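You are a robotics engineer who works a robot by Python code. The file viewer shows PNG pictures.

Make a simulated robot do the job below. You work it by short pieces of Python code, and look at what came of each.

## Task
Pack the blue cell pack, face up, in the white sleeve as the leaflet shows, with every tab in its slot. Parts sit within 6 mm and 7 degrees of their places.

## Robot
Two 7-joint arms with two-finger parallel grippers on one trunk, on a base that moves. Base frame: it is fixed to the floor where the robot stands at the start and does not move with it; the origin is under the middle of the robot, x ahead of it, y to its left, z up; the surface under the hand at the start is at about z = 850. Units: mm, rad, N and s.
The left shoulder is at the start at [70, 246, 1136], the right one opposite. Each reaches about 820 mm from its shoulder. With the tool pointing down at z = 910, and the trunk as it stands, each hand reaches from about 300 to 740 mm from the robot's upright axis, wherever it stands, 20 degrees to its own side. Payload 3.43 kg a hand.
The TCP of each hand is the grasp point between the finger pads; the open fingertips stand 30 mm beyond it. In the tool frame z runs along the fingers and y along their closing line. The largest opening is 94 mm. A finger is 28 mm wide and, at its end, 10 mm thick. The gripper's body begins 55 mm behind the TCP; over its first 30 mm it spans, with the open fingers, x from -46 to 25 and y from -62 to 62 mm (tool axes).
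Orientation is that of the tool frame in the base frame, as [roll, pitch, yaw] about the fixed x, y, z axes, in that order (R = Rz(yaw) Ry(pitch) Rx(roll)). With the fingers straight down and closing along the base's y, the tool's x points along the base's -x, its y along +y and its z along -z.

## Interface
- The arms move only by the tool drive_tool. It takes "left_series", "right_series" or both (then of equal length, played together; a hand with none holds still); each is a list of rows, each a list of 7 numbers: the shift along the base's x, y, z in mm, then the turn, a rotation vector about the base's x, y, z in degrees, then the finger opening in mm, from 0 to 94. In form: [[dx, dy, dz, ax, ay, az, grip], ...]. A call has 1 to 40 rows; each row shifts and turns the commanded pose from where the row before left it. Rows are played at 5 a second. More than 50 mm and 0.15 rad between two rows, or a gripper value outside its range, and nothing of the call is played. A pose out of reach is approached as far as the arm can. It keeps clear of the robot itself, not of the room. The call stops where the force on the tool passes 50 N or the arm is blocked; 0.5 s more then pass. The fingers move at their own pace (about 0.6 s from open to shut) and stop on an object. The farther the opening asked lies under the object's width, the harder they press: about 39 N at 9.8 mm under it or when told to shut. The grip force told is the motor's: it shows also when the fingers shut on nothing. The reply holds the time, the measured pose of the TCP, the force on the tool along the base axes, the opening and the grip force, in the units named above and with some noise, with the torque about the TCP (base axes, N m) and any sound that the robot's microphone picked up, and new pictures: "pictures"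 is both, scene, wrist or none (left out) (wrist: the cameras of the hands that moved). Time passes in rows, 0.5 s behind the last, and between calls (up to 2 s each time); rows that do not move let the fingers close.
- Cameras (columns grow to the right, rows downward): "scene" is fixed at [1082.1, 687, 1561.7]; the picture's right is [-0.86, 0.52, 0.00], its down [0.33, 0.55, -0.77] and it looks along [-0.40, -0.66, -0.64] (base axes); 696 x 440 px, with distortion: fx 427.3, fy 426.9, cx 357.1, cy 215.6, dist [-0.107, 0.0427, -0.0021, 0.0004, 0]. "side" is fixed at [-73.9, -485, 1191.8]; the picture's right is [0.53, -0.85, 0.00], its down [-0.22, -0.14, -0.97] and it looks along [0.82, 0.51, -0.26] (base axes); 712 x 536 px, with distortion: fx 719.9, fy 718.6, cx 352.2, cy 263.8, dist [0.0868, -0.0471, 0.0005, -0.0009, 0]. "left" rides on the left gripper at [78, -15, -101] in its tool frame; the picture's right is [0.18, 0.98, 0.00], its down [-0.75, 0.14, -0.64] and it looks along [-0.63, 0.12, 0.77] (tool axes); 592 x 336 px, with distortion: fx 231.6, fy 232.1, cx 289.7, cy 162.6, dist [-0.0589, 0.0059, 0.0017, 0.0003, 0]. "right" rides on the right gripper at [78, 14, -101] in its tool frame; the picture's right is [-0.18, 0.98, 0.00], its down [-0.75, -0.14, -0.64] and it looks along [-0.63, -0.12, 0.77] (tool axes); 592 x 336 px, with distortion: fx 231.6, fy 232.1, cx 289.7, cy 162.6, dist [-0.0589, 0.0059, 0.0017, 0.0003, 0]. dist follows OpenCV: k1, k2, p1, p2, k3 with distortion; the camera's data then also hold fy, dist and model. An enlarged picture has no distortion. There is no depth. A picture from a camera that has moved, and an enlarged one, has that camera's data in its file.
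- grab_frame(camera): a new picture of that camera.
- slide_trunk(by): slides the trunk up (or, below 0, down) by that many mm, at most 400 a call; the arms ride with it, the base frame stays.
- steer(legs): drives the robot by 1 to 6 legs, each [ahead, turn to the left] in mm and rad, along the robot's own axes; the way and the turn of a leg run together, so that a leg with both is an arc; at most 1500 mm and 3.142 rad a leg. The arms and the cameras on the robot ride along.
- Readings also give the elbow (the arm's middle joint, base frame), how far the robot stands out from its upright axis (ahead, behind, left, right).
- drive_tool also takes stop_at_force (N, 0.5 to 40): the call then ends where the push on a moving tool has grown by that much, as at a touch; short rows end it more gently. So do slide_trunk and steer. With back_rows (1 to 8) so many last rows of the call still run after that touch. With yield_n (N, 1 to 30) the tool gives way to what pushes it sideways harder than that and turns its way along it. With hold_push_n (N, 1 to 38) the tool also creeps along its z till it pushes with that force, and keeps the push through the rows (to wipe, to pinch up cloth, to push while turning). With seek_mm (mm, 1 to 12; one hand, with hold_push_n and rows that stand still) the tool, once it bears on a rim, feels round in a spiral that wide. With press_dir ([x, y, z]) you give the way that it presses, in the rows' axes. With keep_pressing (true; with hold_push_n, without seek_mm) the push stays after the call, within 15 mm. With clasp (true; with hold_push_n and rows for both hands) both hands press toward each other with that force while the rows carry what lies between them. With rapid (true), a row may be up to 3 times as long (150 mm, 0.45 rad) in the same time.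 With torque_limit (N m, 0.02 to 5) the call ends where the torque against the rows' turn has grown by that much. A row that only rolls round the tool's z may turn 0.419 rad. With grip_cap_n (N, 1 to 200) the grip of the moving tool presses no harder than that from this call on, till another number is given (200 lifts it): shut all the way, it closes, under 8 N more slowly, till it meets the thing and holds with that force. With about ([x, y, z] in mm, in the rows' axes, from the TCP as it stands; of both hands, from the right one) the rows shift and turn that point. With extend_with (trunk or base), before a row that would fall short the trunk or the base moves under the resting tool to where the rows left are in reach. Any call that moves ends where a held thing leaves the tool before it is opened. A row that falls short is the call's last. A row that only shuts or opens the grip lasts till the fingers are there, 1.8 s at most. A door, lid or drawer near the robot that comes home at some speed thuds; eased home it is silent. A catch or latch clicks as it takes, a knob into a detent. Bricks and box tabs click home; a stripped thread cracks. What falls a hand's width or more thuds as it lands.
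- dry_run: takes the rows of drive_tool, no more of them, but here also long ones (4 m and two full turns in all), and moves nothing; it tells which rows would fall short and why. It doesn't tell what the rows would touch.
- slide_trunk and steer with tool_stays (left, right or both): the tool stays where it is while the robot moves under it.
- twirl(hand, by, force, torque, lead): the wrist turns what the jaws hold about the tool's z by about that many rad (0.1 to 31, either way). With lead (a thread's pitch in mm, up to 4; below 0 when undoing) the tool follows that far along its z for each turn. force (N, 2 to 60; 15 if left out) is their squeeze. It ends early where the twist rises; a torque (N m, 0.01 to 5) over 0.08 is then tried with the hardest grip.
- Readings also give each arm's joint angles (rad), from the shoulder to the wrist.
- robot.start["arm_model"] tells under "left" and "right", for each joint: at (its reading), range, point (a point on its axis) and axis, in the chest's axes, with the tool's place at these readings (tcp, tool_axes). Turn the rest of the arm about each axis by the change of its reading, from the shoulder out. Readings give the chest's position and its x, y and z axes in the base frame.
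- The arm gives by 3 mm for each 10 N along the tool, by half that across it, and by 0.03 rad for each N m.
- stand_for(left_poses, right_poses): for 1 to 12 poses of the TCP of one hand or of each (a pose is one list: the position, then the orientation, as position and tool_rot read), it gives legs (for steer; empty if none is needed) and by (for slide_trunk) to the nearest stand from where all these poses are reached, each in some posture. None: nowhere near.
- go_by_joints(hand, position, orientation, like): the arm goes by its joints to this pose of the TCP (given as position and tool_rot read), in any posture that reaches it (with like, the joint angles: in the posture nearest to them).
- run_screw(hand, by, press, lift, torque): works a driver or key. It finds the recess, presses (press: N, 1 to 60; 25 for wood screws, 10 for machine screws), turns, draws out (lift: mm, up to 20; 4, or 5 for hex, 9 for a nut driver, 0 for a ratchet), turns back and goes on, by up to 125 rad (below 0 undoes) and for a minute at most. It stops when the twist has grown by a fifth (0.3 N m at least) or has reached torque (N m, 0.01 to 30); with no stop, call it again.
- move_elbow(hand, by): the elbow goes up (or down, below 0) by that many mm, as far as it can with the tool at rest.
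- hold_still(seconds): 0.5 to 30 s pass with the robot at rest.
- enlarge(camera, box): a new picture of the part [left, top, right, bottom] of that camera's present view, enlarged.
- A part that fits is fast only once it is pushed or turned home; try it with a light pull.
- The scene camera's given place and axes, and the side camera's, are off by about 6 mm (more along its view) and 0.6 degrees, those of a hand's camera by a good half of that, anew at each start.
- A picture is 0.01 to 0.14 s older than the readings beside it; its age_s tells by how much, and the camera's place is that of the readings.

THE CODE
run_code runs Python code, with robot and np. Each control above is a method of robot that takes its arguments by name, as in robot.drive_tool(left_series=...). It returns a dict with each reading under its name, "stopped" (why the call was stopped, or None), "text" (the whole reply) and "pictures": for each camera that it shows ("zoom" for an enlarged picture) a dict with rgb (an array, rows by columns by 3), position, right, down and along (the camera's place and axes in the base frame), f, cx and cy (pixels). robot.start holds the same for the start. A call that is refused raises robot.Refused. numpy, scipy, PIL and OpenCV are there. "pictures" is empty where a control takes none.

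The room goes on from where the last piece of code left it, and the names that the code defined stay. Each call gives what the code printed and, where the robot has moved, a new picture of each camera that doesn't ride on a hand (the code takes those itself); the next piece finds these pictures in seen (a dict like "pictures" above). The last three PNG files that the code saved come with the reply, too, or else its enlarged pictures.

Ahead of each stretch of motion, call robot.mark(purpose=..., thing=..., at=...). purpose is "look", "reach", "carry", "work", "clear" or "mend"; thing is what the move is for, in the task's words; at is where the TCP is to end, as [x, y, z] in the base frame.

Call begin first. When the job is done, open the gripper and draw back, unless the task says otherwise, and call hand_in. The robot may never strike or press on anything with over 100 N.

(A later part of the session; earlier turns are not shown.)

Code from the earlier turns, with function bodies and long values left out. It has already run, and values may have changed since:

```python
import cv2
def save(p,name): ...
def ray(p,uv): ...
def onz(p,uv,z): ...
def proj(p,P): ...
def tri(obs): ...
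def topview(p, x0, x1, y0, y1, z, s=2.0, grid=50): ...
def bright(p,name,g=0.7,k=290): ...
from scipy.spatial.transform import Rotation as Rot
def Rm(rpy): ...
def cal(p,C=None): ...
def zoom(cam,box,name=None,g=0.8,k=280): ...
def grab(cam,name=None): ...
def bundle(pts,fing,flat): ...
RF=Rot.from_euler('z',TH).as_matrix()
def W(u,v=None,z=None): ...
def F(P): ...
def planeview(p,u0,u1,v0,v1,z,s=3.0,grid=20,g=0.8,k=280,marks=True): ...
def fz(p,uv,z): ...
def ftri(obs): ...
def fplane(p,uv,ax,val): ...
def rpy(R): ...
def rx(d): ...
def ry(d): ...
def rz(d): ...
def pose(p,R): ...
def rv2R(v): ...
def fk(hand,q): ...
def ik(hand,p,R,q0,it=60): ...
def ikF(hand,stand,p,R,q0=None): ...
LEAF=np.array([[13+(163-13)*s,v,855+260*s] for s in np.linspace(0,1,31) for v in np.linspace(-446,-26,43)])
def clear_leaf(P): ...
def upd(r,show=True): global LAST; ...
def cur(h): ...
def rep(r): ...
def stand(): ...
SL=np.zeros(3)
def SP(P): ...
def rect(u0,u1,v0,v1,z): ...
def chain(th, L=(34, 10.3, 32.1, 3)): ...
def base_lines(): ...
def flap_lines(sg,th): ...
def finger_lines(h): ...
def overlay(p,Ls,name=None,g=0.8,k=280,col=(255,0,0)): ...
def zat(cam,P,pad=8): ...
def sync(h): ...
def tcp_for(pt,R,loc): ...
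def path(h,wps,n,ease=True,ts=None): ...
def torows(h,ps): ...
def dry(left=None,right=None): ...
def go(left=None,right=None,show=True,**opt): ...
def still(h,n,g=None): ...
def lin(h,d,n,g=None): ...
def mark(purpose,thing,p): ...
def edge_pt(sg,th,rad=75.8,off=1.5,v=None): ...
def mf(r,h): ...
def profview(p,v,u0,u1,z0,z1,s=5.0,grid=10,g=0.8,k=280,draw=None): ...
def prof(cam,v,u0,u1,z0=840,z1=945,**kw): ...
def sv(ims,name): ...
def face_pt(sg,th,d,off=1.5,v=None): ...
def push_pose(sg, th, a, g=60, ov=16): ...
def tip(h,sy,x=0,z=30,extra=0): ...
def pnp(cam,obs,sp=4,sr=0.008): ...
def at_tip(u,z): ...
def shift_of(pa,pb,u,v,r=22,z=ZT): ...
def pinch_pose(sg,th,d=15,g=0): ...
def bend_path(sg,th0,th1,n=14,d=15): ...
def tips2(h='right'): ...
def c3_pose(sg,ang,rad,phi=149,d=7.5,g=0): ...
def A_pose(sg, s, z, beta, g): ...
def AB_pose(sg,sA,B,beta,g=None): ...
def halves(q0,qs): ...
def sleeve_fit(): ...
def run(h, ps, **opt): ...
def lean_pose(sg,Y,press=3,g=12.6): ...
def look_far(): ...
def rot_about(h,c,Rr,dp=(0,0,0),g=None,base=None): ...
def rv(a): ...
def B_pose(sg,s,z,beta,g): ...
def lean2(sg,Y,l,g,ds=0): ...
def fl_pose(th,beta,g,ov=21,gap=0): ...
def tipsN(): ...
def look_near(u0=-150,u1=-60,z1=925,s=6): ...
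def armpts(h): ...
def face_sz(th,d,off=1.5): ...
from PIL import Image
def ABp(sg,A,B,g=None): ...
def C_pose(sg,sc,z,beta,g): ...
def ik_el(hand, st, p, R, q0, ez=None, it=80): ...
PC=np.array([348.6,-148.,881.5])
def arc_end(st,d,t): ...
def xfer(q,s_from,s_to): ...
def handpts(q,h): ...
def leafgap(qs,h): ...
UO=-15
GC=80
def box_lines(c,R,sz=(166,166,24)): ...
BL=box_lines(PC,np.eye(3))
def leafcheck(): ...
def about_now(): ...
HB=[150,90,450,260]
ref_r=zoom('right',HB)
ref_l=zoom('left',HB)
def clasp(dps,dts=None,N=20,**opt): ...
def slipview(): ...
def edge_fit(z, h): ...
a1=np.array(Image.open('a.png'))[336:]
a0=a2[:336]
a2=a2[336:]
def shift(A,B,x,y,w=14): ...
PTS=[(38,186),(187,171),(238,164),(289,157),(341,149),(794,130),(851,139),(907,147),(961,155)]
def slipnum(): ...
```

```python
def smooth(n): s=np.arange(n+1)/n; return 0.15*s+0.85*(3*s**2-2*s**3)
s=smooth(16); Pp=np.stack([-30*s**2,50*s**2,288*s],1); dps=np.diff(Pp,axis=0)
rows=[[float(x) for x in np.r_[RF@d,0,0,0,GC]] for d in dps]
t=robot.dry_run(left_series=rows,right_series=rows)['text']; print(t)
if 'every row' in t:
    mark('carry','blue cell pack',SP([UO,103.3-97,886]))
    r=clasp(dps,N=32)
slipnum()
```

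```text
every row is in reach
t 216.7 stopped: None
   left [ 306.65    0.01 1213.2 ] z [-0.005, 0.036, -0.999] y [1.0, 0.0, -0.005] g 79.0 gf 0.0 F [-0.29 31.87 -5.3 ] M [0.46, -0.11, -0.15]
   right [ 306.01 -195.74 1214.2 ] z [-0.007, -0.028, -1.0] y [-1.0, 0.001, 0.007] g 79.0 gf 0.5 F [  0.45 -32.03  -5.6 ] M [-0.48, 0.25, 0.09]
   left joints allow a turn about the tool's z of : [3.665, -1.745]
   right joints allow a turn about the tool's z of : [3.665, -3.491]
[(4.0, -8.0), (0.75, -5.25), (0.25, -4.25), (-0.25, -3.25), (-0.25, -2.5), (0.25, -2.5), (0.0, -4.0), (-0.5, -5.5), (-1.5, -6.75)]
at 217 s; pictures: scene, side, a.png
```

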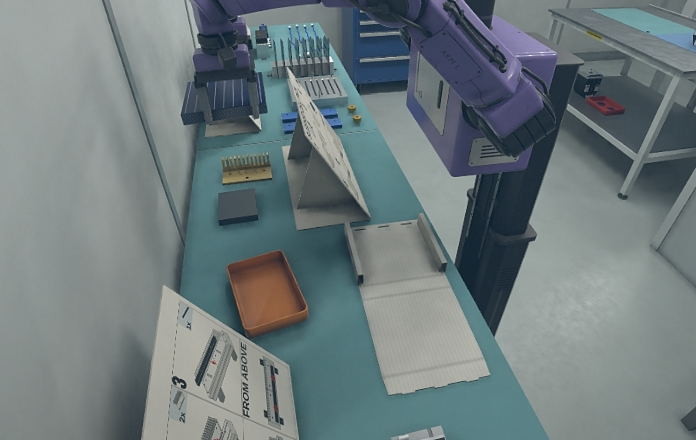

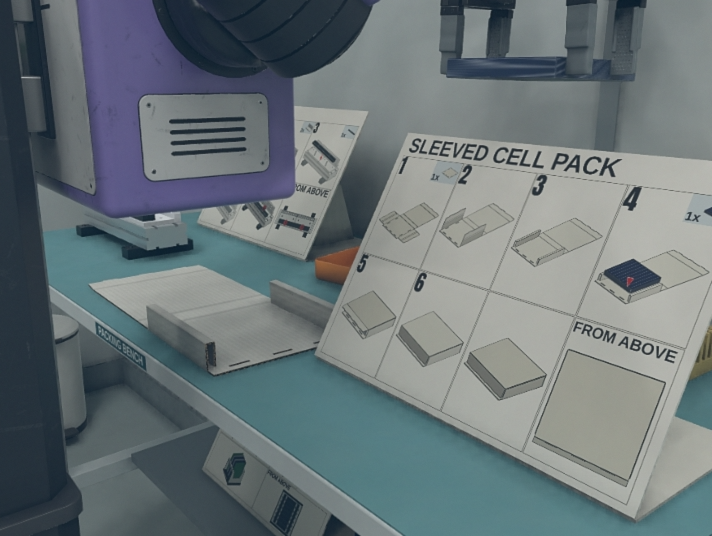

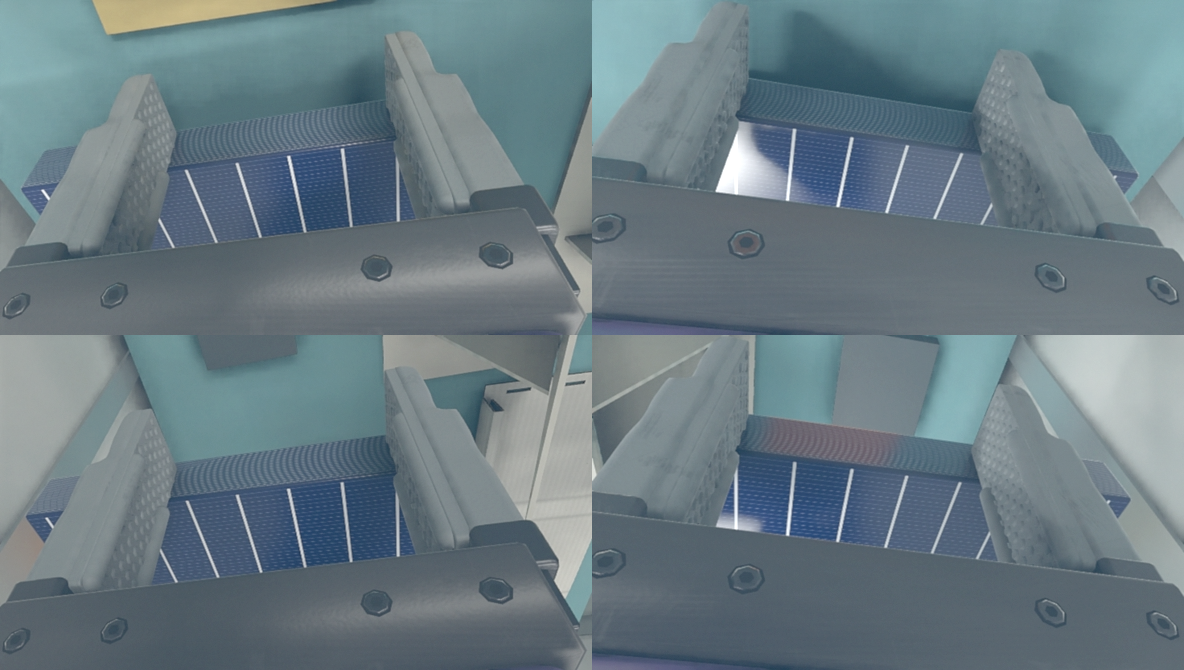

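```python
mark('carry','blue cell pack',SP([UO,103.3-97,886]))
r=upd(robot.steer(legs=[[-230.0,float(np.radians(12))]]))
print(stand()); slipnum()
def pack_est():
    pl_,Rl,_=cur('left'); pr_,Rr,_=cur('right')
    a=pl_+Rl@[-14,0,11]; b=pr_+Rr@[-14,0,11]
    y=(Rl[:,1]-Rr[:,1])/2; yaw=np.degrees(np.arctan2(y[1],y[0])); d=a-b; yaw2=np.degrees(np.arctan2(-d[0],d[1]))
    pit=np.degrees(-np.arcsin(y[2]))+1.5
    R=rz((yaw+yaw2)/2)@ry(pit)@rx(np.degrees(d[2]/166))
    print('yaw',round(yaw,2),round(yaw2,2),'pitch',round(pit,2),'len',round(np.linalg.norm(d),1))
    return (a+b)/2+R@[14.5,0,-12.3],R
c,Rp=pack_est(); print(c)
B2=box_lines(c,Rp)
sv([overlay(zat('scene',np.vstack(B2),12),B2,None,0.6,300)],'b.png')
overlay(zat('side',np.vstack(B2),12),B2,'c.png',0.6,300);
```

```text
t 224.8 stopped: None
   left [  61.06   97.82 1213.2 ] z [-0.011, 0.035, -0.999] y [0.978, 0.211, -0.004] g 79.0 gf 0.0 F [-7.69 30.65 -5.3 ] M [0.46, 0.07, -0.16]
   right [ 102.56  -91.75 1213.7 ] z [-0.003, -0.028, -1.0] y [-0.978, -0.21, 0.009] g 79.0 gf 0.3 F [  8.29 -30.87  -5.9 ] M [-0.51, 0.16, 0.08]
(np.float64(-467.64327445529767), np.float64(-18.586765633837356), np.float64(9.853745734498407), 1249.1)
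[(4.0, -8.0), (0.75, -5.0), (0.25, -4.0), (-0.25, -3.25), (-0.5, -2.5), (0.25, -2.25), (0.0, -3.75), (-0.5, -5.25), (-1.5, -6.75)]
yaw 12.14 12.36 pitch 1.85 len 166.8
[  95.52    6.02 1189.25]
at 225 s; pictures: scene, side, a.png, b.png, c.png
```

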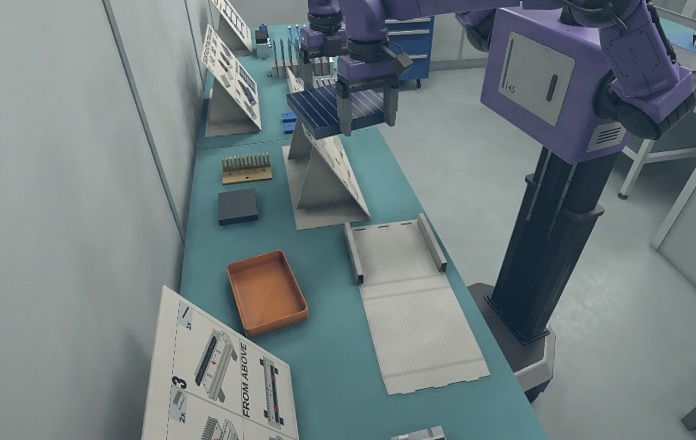

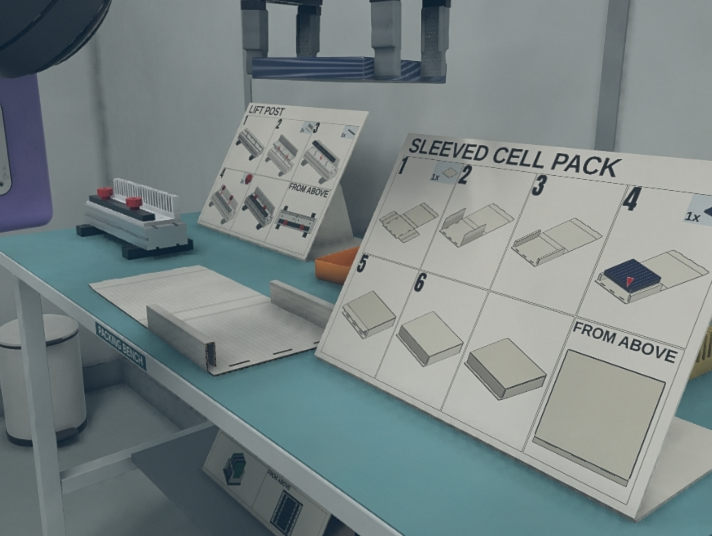

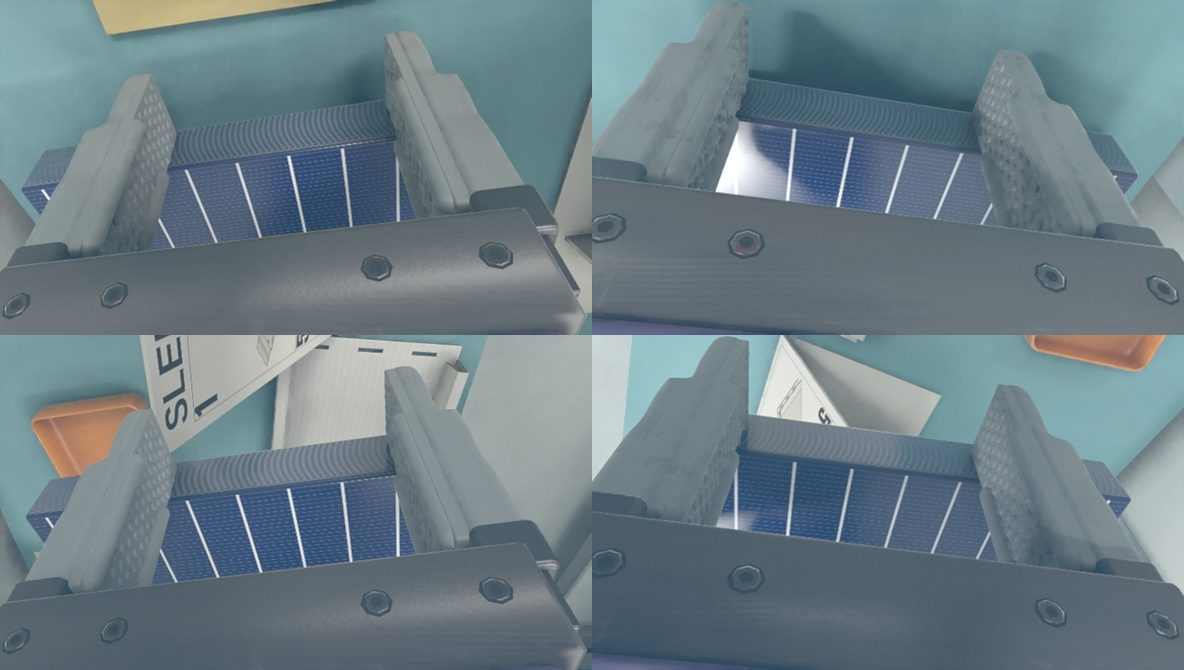

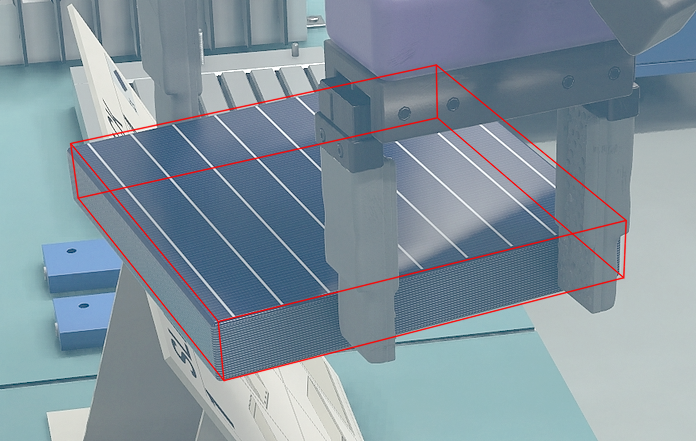

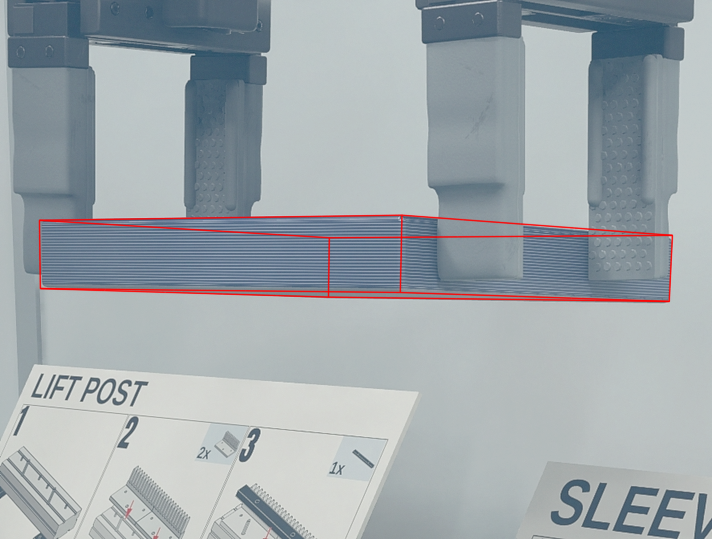

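```python
def carry_plan(c,Rp,ct,Rt,n,lead=0.0):
    t=np.arange(n+1)/n; f=lambda s: 0.15*s+0.85*(3*s**2-2*s**3)
    sh=f(np.clip(t/(1-lead),0,1)); sz=f(np.clip((t-lead/3)/(1-lead/3),0,1))
    Pp=c+(ct-c)*np.stack([sh,sh,sz],1); w=Rot.from_matrix(Rt@Rp.T).as_rotvec()
    Rs=[Rot.from_rotvec(w*s).as_matrix() for s in sh]
    return Pp,Rs,np.diff(Pp,axis=0),[np.degrees(w)*d for d in np.diff(sh)]
def about_now():
    c,_=pack_est(); return [float(x) for x in RF@(c-cur('right')[0])]
ct=SP([0,103.3,909.]); Rt=rz(SL[2])
Pp,Rs,dps,dts=carry_plan(c,Rp,ct,Rt,20,0.3)
qr=[(P+Rr@(cur('right')[0]-c),Rr@cur('right')[1],GC) for P,Rr in zip(Pp,Rs)]
ql=[(P+Rr@(cur('left')[0]-c),Rr@cur('left')[1],GC) for P,Rr in zip(Pp,Rs)]
g1=leafgap(qr,'right'); print(g1, leafgap([(qr[-1][0]+[0,0,-45],qr[-1][1],GC)],'right'))
cp=np.array([[x,y,-12] for x in np.linspace(-83,83,9) for y in np.linspace(-83,83,9)])
g2=[int(np.linalg.norm((P+cp@(Rr@Rp).T)[:,None]-LEAF[None],axis=2).min()) for P,Rr in zip(Pp,Rs)]; print(g2)
sync('left'); sync('right'); kw={h+'_series':torows(h,ps) for h,ps in (('left',ql[1:]),('right',qr[1:]))}; t=robot.dry_run(**kw)['text']; print(t)
if min(g1+g2)>22 and 'every row' in t:
    mark('carry','blue cell pack',SP([UO,103.3-97,886]))
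    r=clasp(dps,dts,N=32)
    c,Rp=pack_est(); print(c,ct)
    def packview():
        B2=box_lines(c,Rp)
        overlay(zat('scene',np.vstack(B2),22),B2,'b.png',0.7,300); overlay(zat('side',np.vstack(B2),30),B2,'c.png',0.7,300)
        overlay(zoom('right',[110,20,490,240]),B2+base_lines(),'a.png',0.7,300)
    packview()
```

```text
[68, 69, 70, 68, 65, 63, 64, 66, 68, 68, 68, 65, 62, 57, 50, 41, 34, 27, 23, 20, 18] [17]
[60, 60, 60, 56, 47, 36, 26, 26, 30, 33, 37, 40, 42, 43, 43, 43, 43, 43, 44, 44, 44]
every row is in reach
at 225 s; pictures: scene, side
```

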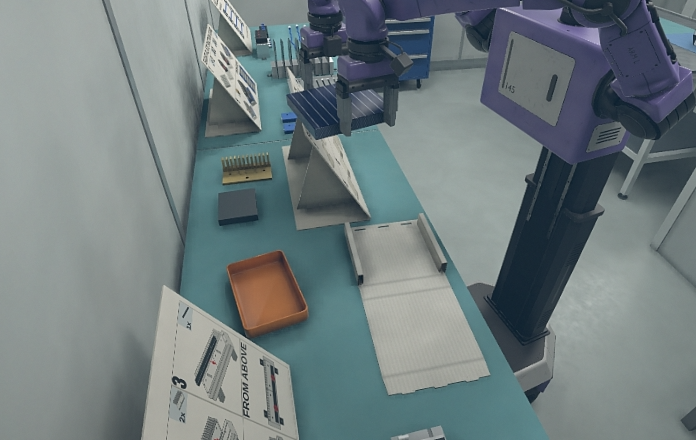

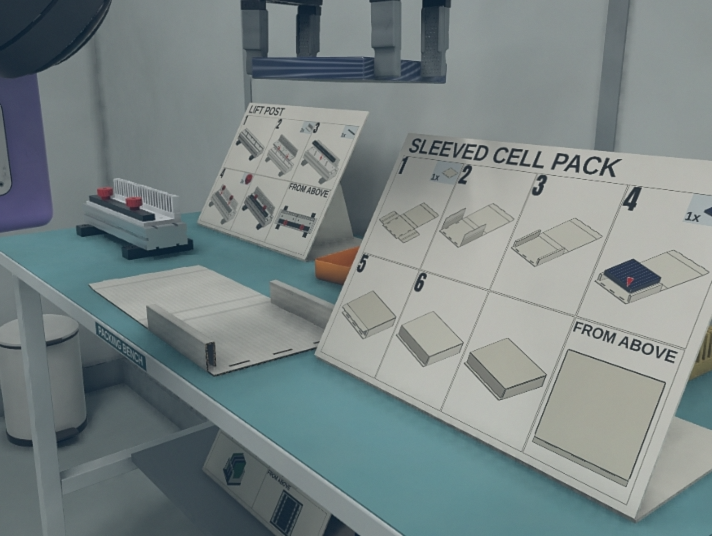

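```python
Pp,Rs,dps,dts=carry_plan(c,Rp,ct,Rt,21,0.42)
g2=[int(np.linalg.norm((P+cp@(Rr@Rp).T)[:,None]-LEAF[None],axis=2).min()) for P,Rr in zip(Pp,Rs)]; print(g2)
assert min(g2)>35
mark('carry','blue cell pack',SP([UO,103.3-97,886]))
r=clasp(dps,dts,N=32)
c,Rp=pack_est(); print(c,ct)
def packview():
    B2=box_lines(c,Rp)
    overlay(zat('scene',np.vstack(B2),22),B2,'b.png',0.7,300); overlay(zat('side',np.vstack(B2),30),B2,'c.png',0.7,300)
    overlay(zoom('right',[110,20,490,240]),B2+base_lines(),'a.png',0.7,300)
packview()
```

```text
[60, 60, 60, 60, 55, 49, 44, 47, 53, 57, 59, 59, 56, 49, 45, 43, 43, 43, 43, 44, 44, 44]
yaw 12.14 12.36 pitch 1.85 len 166.8
t 229.6 stopped: None
   left [-21.94 146.25 936.9 ] z [0.021, -0.034, -0.999] y [0.999, -0.035, 0.023] g 79.1 gf 0.0 F [ 0.55 25.93 -1.1 ] M [-1.61, 0.05, -0.1]
   right [-23.35  61.78 936.4 ] z [0.039, 0.04, -0.998] y [-0.999, 0.039, -0.038] g 79.0 gf 0.0 F [ -0.99 -26.82   1.2 ] M [1.71, -0.01, 0.1]
   left joints allow a turn about the tool's z of : [2.793, -4.363]
   right joints allow a turn about the tool's z of : [3.316, -3.491]
   heard : thud
yaw -2.12 -0.19 pitch -0.22 len 55.7
[ -7.76 103.78 913.94] [ -4.26 103.07 909.  ]
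at 230 s; pictures: scene, side, b.png, c.png, a.png
```

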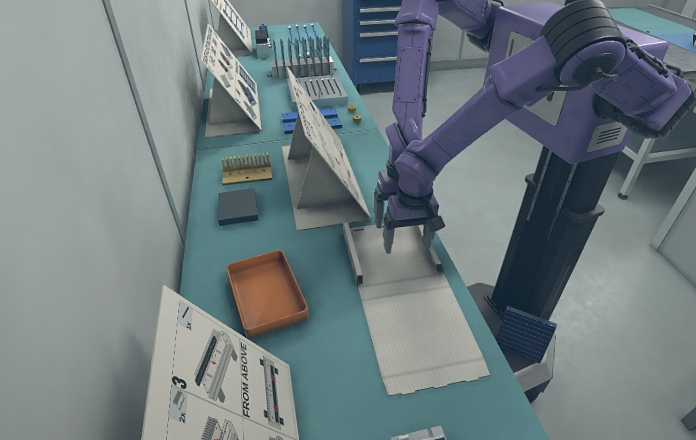

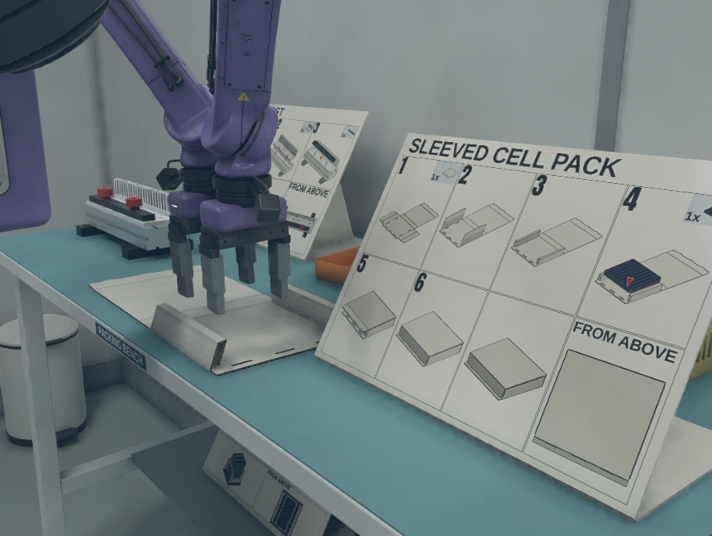

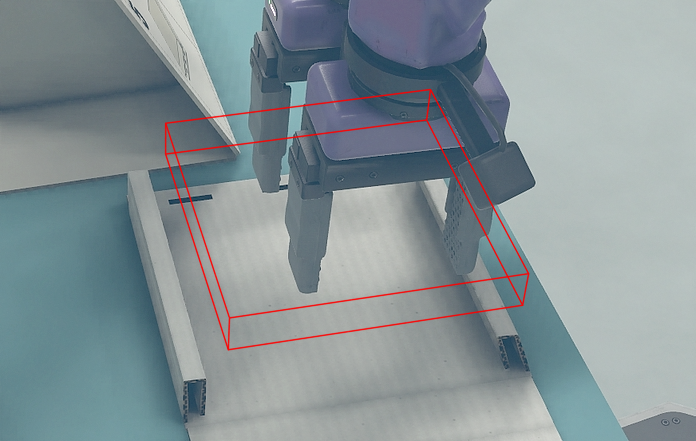

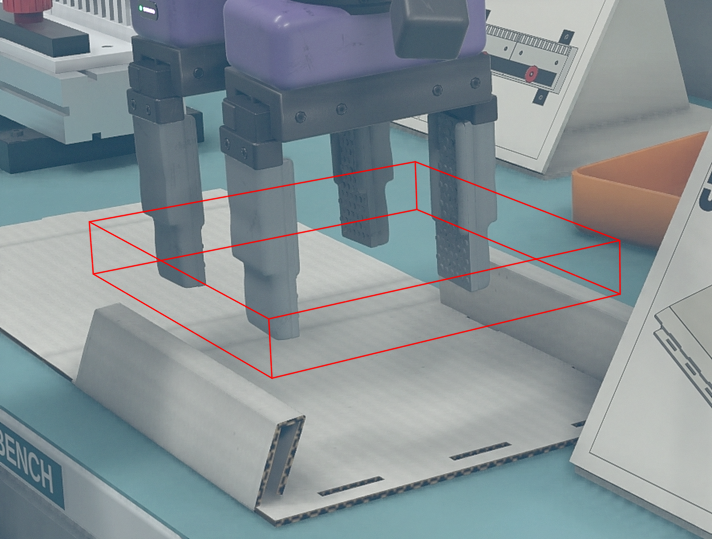

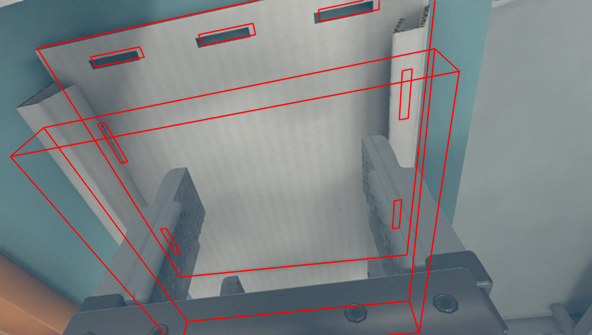

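```python
sync('left'); sync('right')
mark('mend','blue cell pack',cur('right')[0]+[0,-40,20])
r=go(left=lin('left',[0,40,20],3),right=lin('right',[0,-40,20],3))
z=zoom('scene',[440,260,640,440],'a.png',0.6,300)
print(stand())
```

```text
t 230.9 stopped: None
   left [-23.44 177.93 959.3 ] z [0.028, 0.007, -1.0] y [0.999, -0.038, 0.028] g 79.1 gf 0.0 F [-0.54 -0.29 -0.2 ] M [-0.02, -0.01, 0.02]
   right [-24.88  28.44 958.8 ] z [0.037, -0.001, -0.999] y [-0.999, 0.039, -0.037] g 79.0 gf 0.0 F [-0.25  0.13 -0.2 ] M [-0.01, 0.01, 0.0]
   left joints allow a turn about the tool's z of : [2.793, -2.443]
   right joints allow a turn about the tool's z of : [0.873, -3.491]
   err left [-1.49 -8.32  2.4 ] [ 2.34 -0.37 -0.11]
   err right [-1.54  6.66  2.4 ] [-2.35  0.15 -0.11]
(np.float64(-467.54850875385085), np.float64(-18.55483662149282), np.float64(9.739154175472242), 1249.5)
at 231 s; pictures: scene, side, a.png
```

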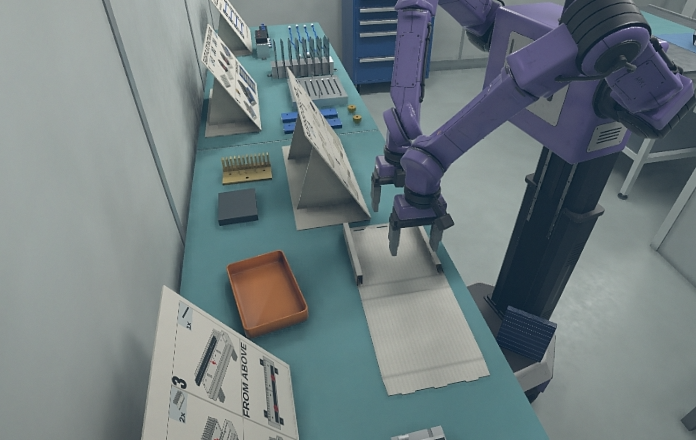

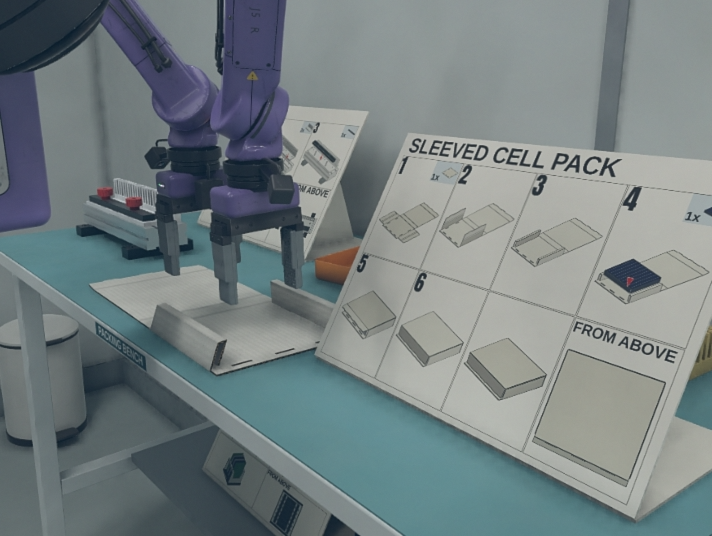

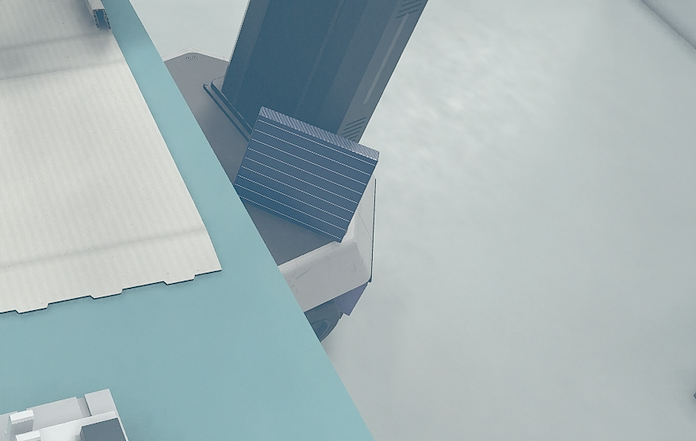

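```python
zp=zoom('scene',[470,295,586,368]); im=overlay(zp,[],None,0.55,330)
Image.fromarray(im).resize((1392,880),Image.BICUBIC).save('a.png')
print(zp['rgb'].shape)
z2=zoom('scene',[440,0,696,420]); Image.fromarray(overlay(z2,[],None,0.55,330)).resize((1392,880),Image.BICUBIC).save('b.png')
sv([overlay(grab('left'),[],None,0.6,300),overlay(grab('right'),[],None,0.6,300)],'c.png')
```

```text
(441, 696, 3)
at 234 s; pictures: a.png, b.png, c.png
```

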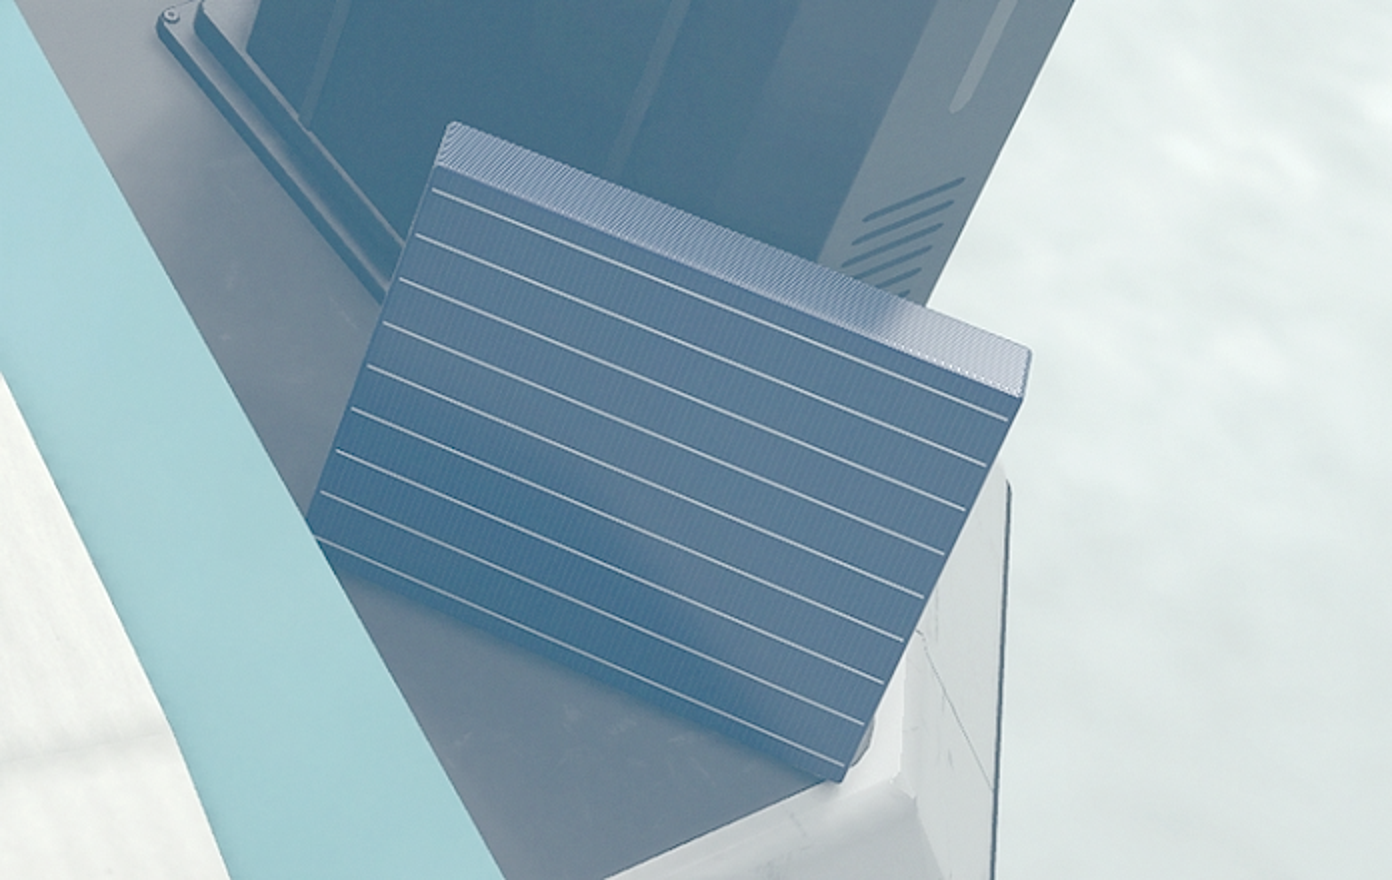

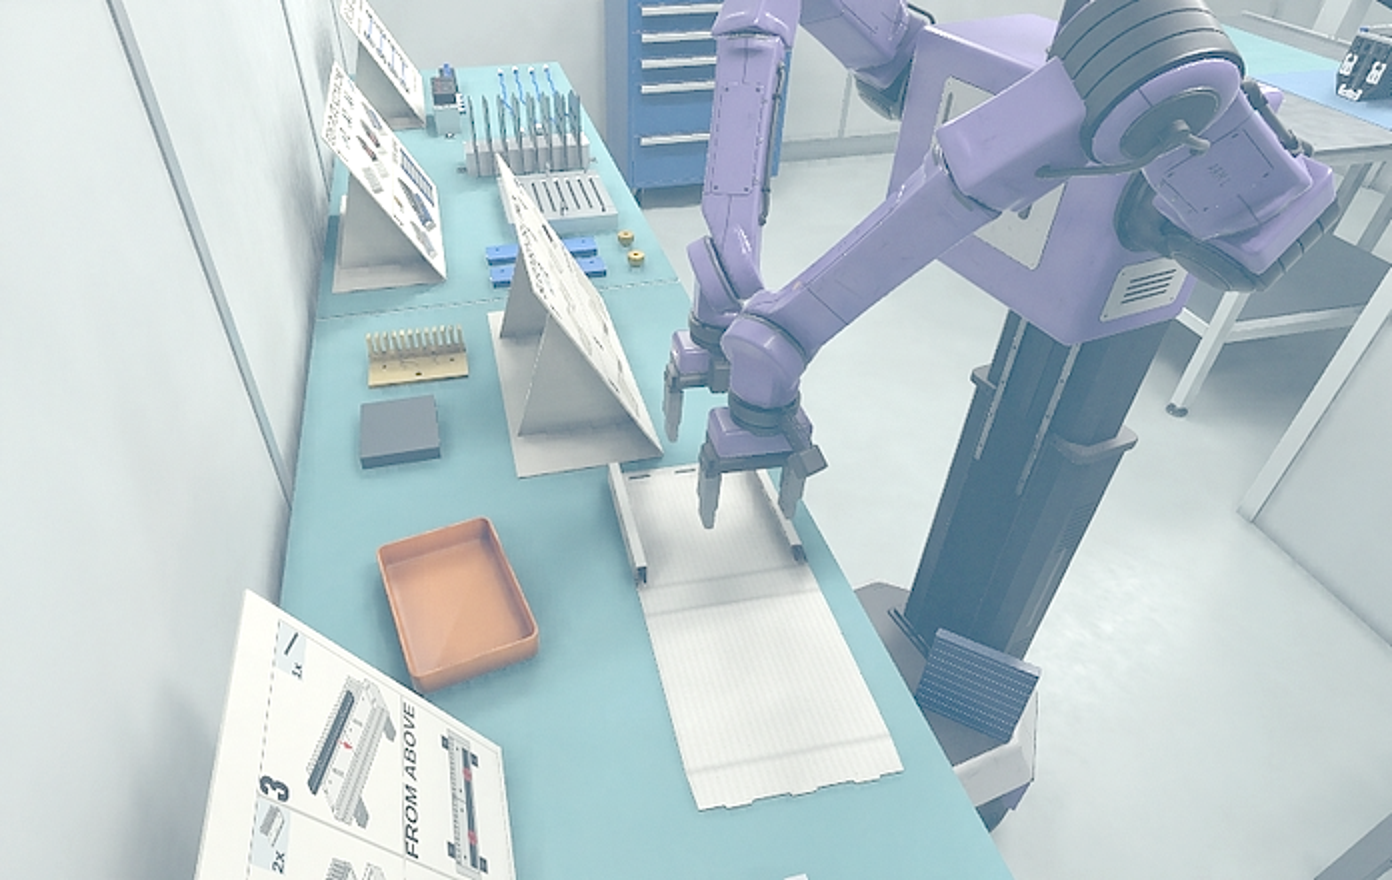

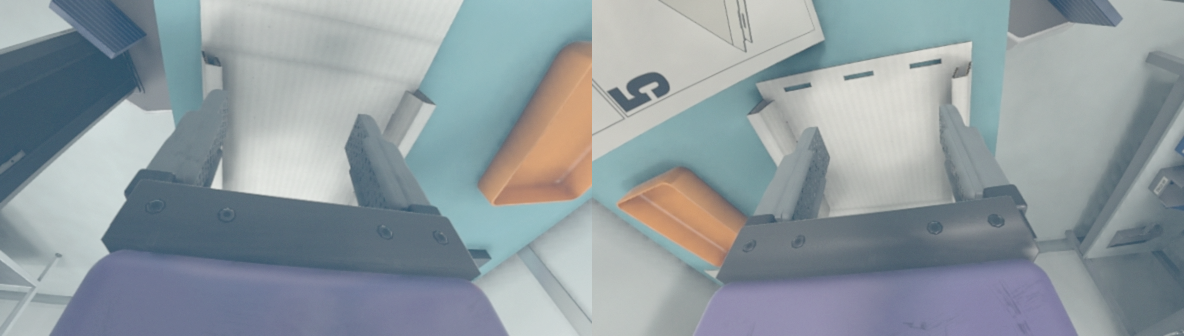

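```python
from scipy.optimize import least_squares
obs=[((-83,83,12),(433,163)),((83,83,12),(1024,399)),((83,-83,12),(842,784)),((-83,83,-12),(452,120)),((83,83,-12),(1033,350))]
Lp=[(433,189),(417,234),(401,279),(384,323),(369,366),(353,409),(337,451),(321,492)]
Rq=[(1007,418),(985,464),(965,509),(944,553),(923,597),(903,640),(883,682),(863,723),(843,765)]
def model(e):
    X=[o[0] for o in obs]+[(-e,83-166/9*(i+.5),12) for i in range(8)]+[(e,83-166/9*(i+.5),12) for i in range(9)]; return np.array(X,float)
UV=(np.array([o[1] for o in obs]+Lp+Rq,float)+0.5)*[696/1392,441/880]-0.5
zc=cal(zp)
def res(x): return (proj(zc,W(x[:3]+model(x[6])@Rot.from_rotvec(x[3:6]).as_matrix().T))-UV).ravel()
R00=rz(45)@np.array([[0,0,1],[1,0,0],[0,1,0.]])
s_=least_squares(res,np.r_[-480,100,370,Rot.from_matrix(R00).as_rotvec(),80.5]); print(s_.x,np.abs(s_.fun).max())
Pc=s_.x[:3]; Rk=Rot.from_rotvec(s_.x[3:6]).as_matrix(); print(np.round(Rk,3).tolist())
st=stand(); Rs=rz(st[2]); c0=np.array([st[0],st[1],0])
print('robot frame',Rs.T@(Pc-c0),np.round(Rs.T@Rk,3).tolist())
B3=box_lines(Pc,Rk); print((np.vstack(B3[:2])-c0)@Rs)
zl=zat('left',np.vstack(B3),25); zr=zat('right',np.vstack(B3),25)
Image.fromarray(np.vstack([overlay(zl,B3,None,0.55,330),overlay(zr,B3,None,0.55,330)])).resize((1184,1344)).save('a.png')
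```

```text
[-516.18   96.96  336.54    0.64    1.62    1.9    81.16] 1.7255635754683283
[[-0.734, -0.106, 0.671], [0.68, -0.118, 0.724], [0.003, 0.987, 0.158]]
robot frame [-28.38 122.08 336.54] [[-0.608, -0.124, 0.784], [0.794, -0.098, 0.6], [0.003, 0.987, 0.158]]
[[-98.56 172.62 416.82]
 [-77.96 188.93 252.91]
 [ 22.97  57.14 252.48]
 [  2.37  40.82 416.38]
 [-98.56 172.62 416.82]
 [-79.74 187.02 420.61]
 [-59.14 203.33 256.71]
 [ 41.79  71.54 256.27]
 [ 21.19  55.23 420.18]
 [-79.74 187.02 420.61]]
at 235 s; pictures: a.png
```

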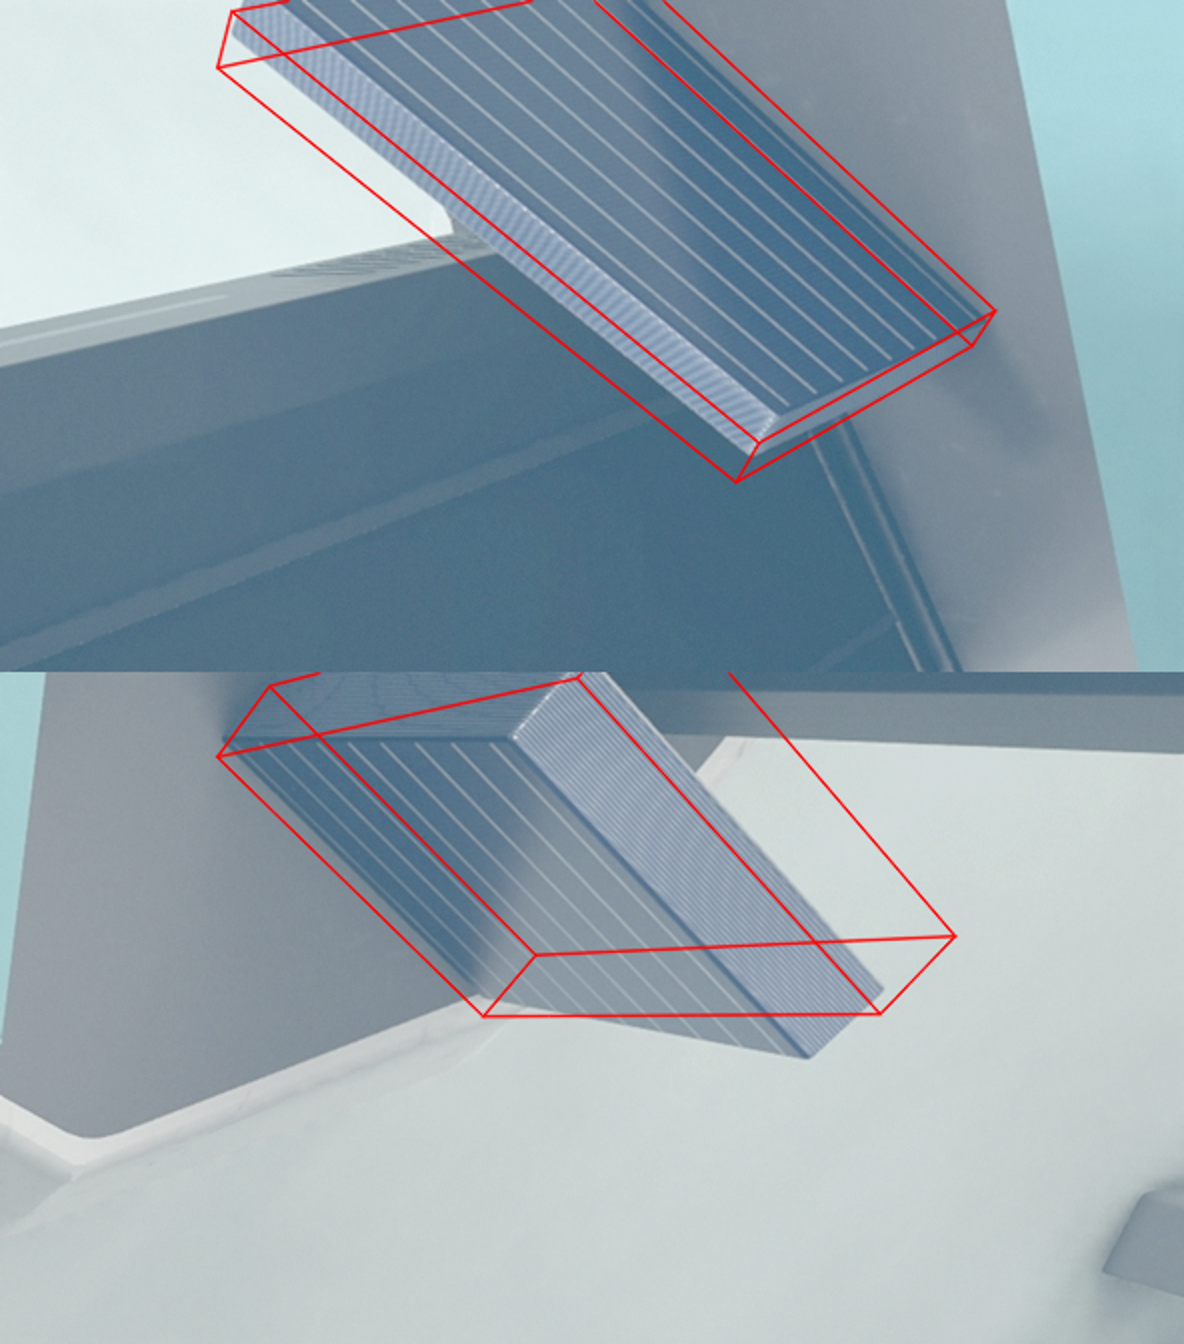

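```python
zp2=zoom('scene',[470,295,586,368]); im=overlay(zp2,B3,None,0.55,330)
Image.fromarray(im).resize((1392,880),Image.BICUBIC).save('b.png')
zl=zat('left',np.vstack(B3),25); zr=zat('right',np.vstack(B3),25)
Image.fromarray(np.vstack([overlay(zl,B3,None,0.55,330),overlay(zr,B3,None,0.55,330)])).resize((1184,1344)).save('a.png')
```

```text
at 235 s; pictures: b.png, a.png
```

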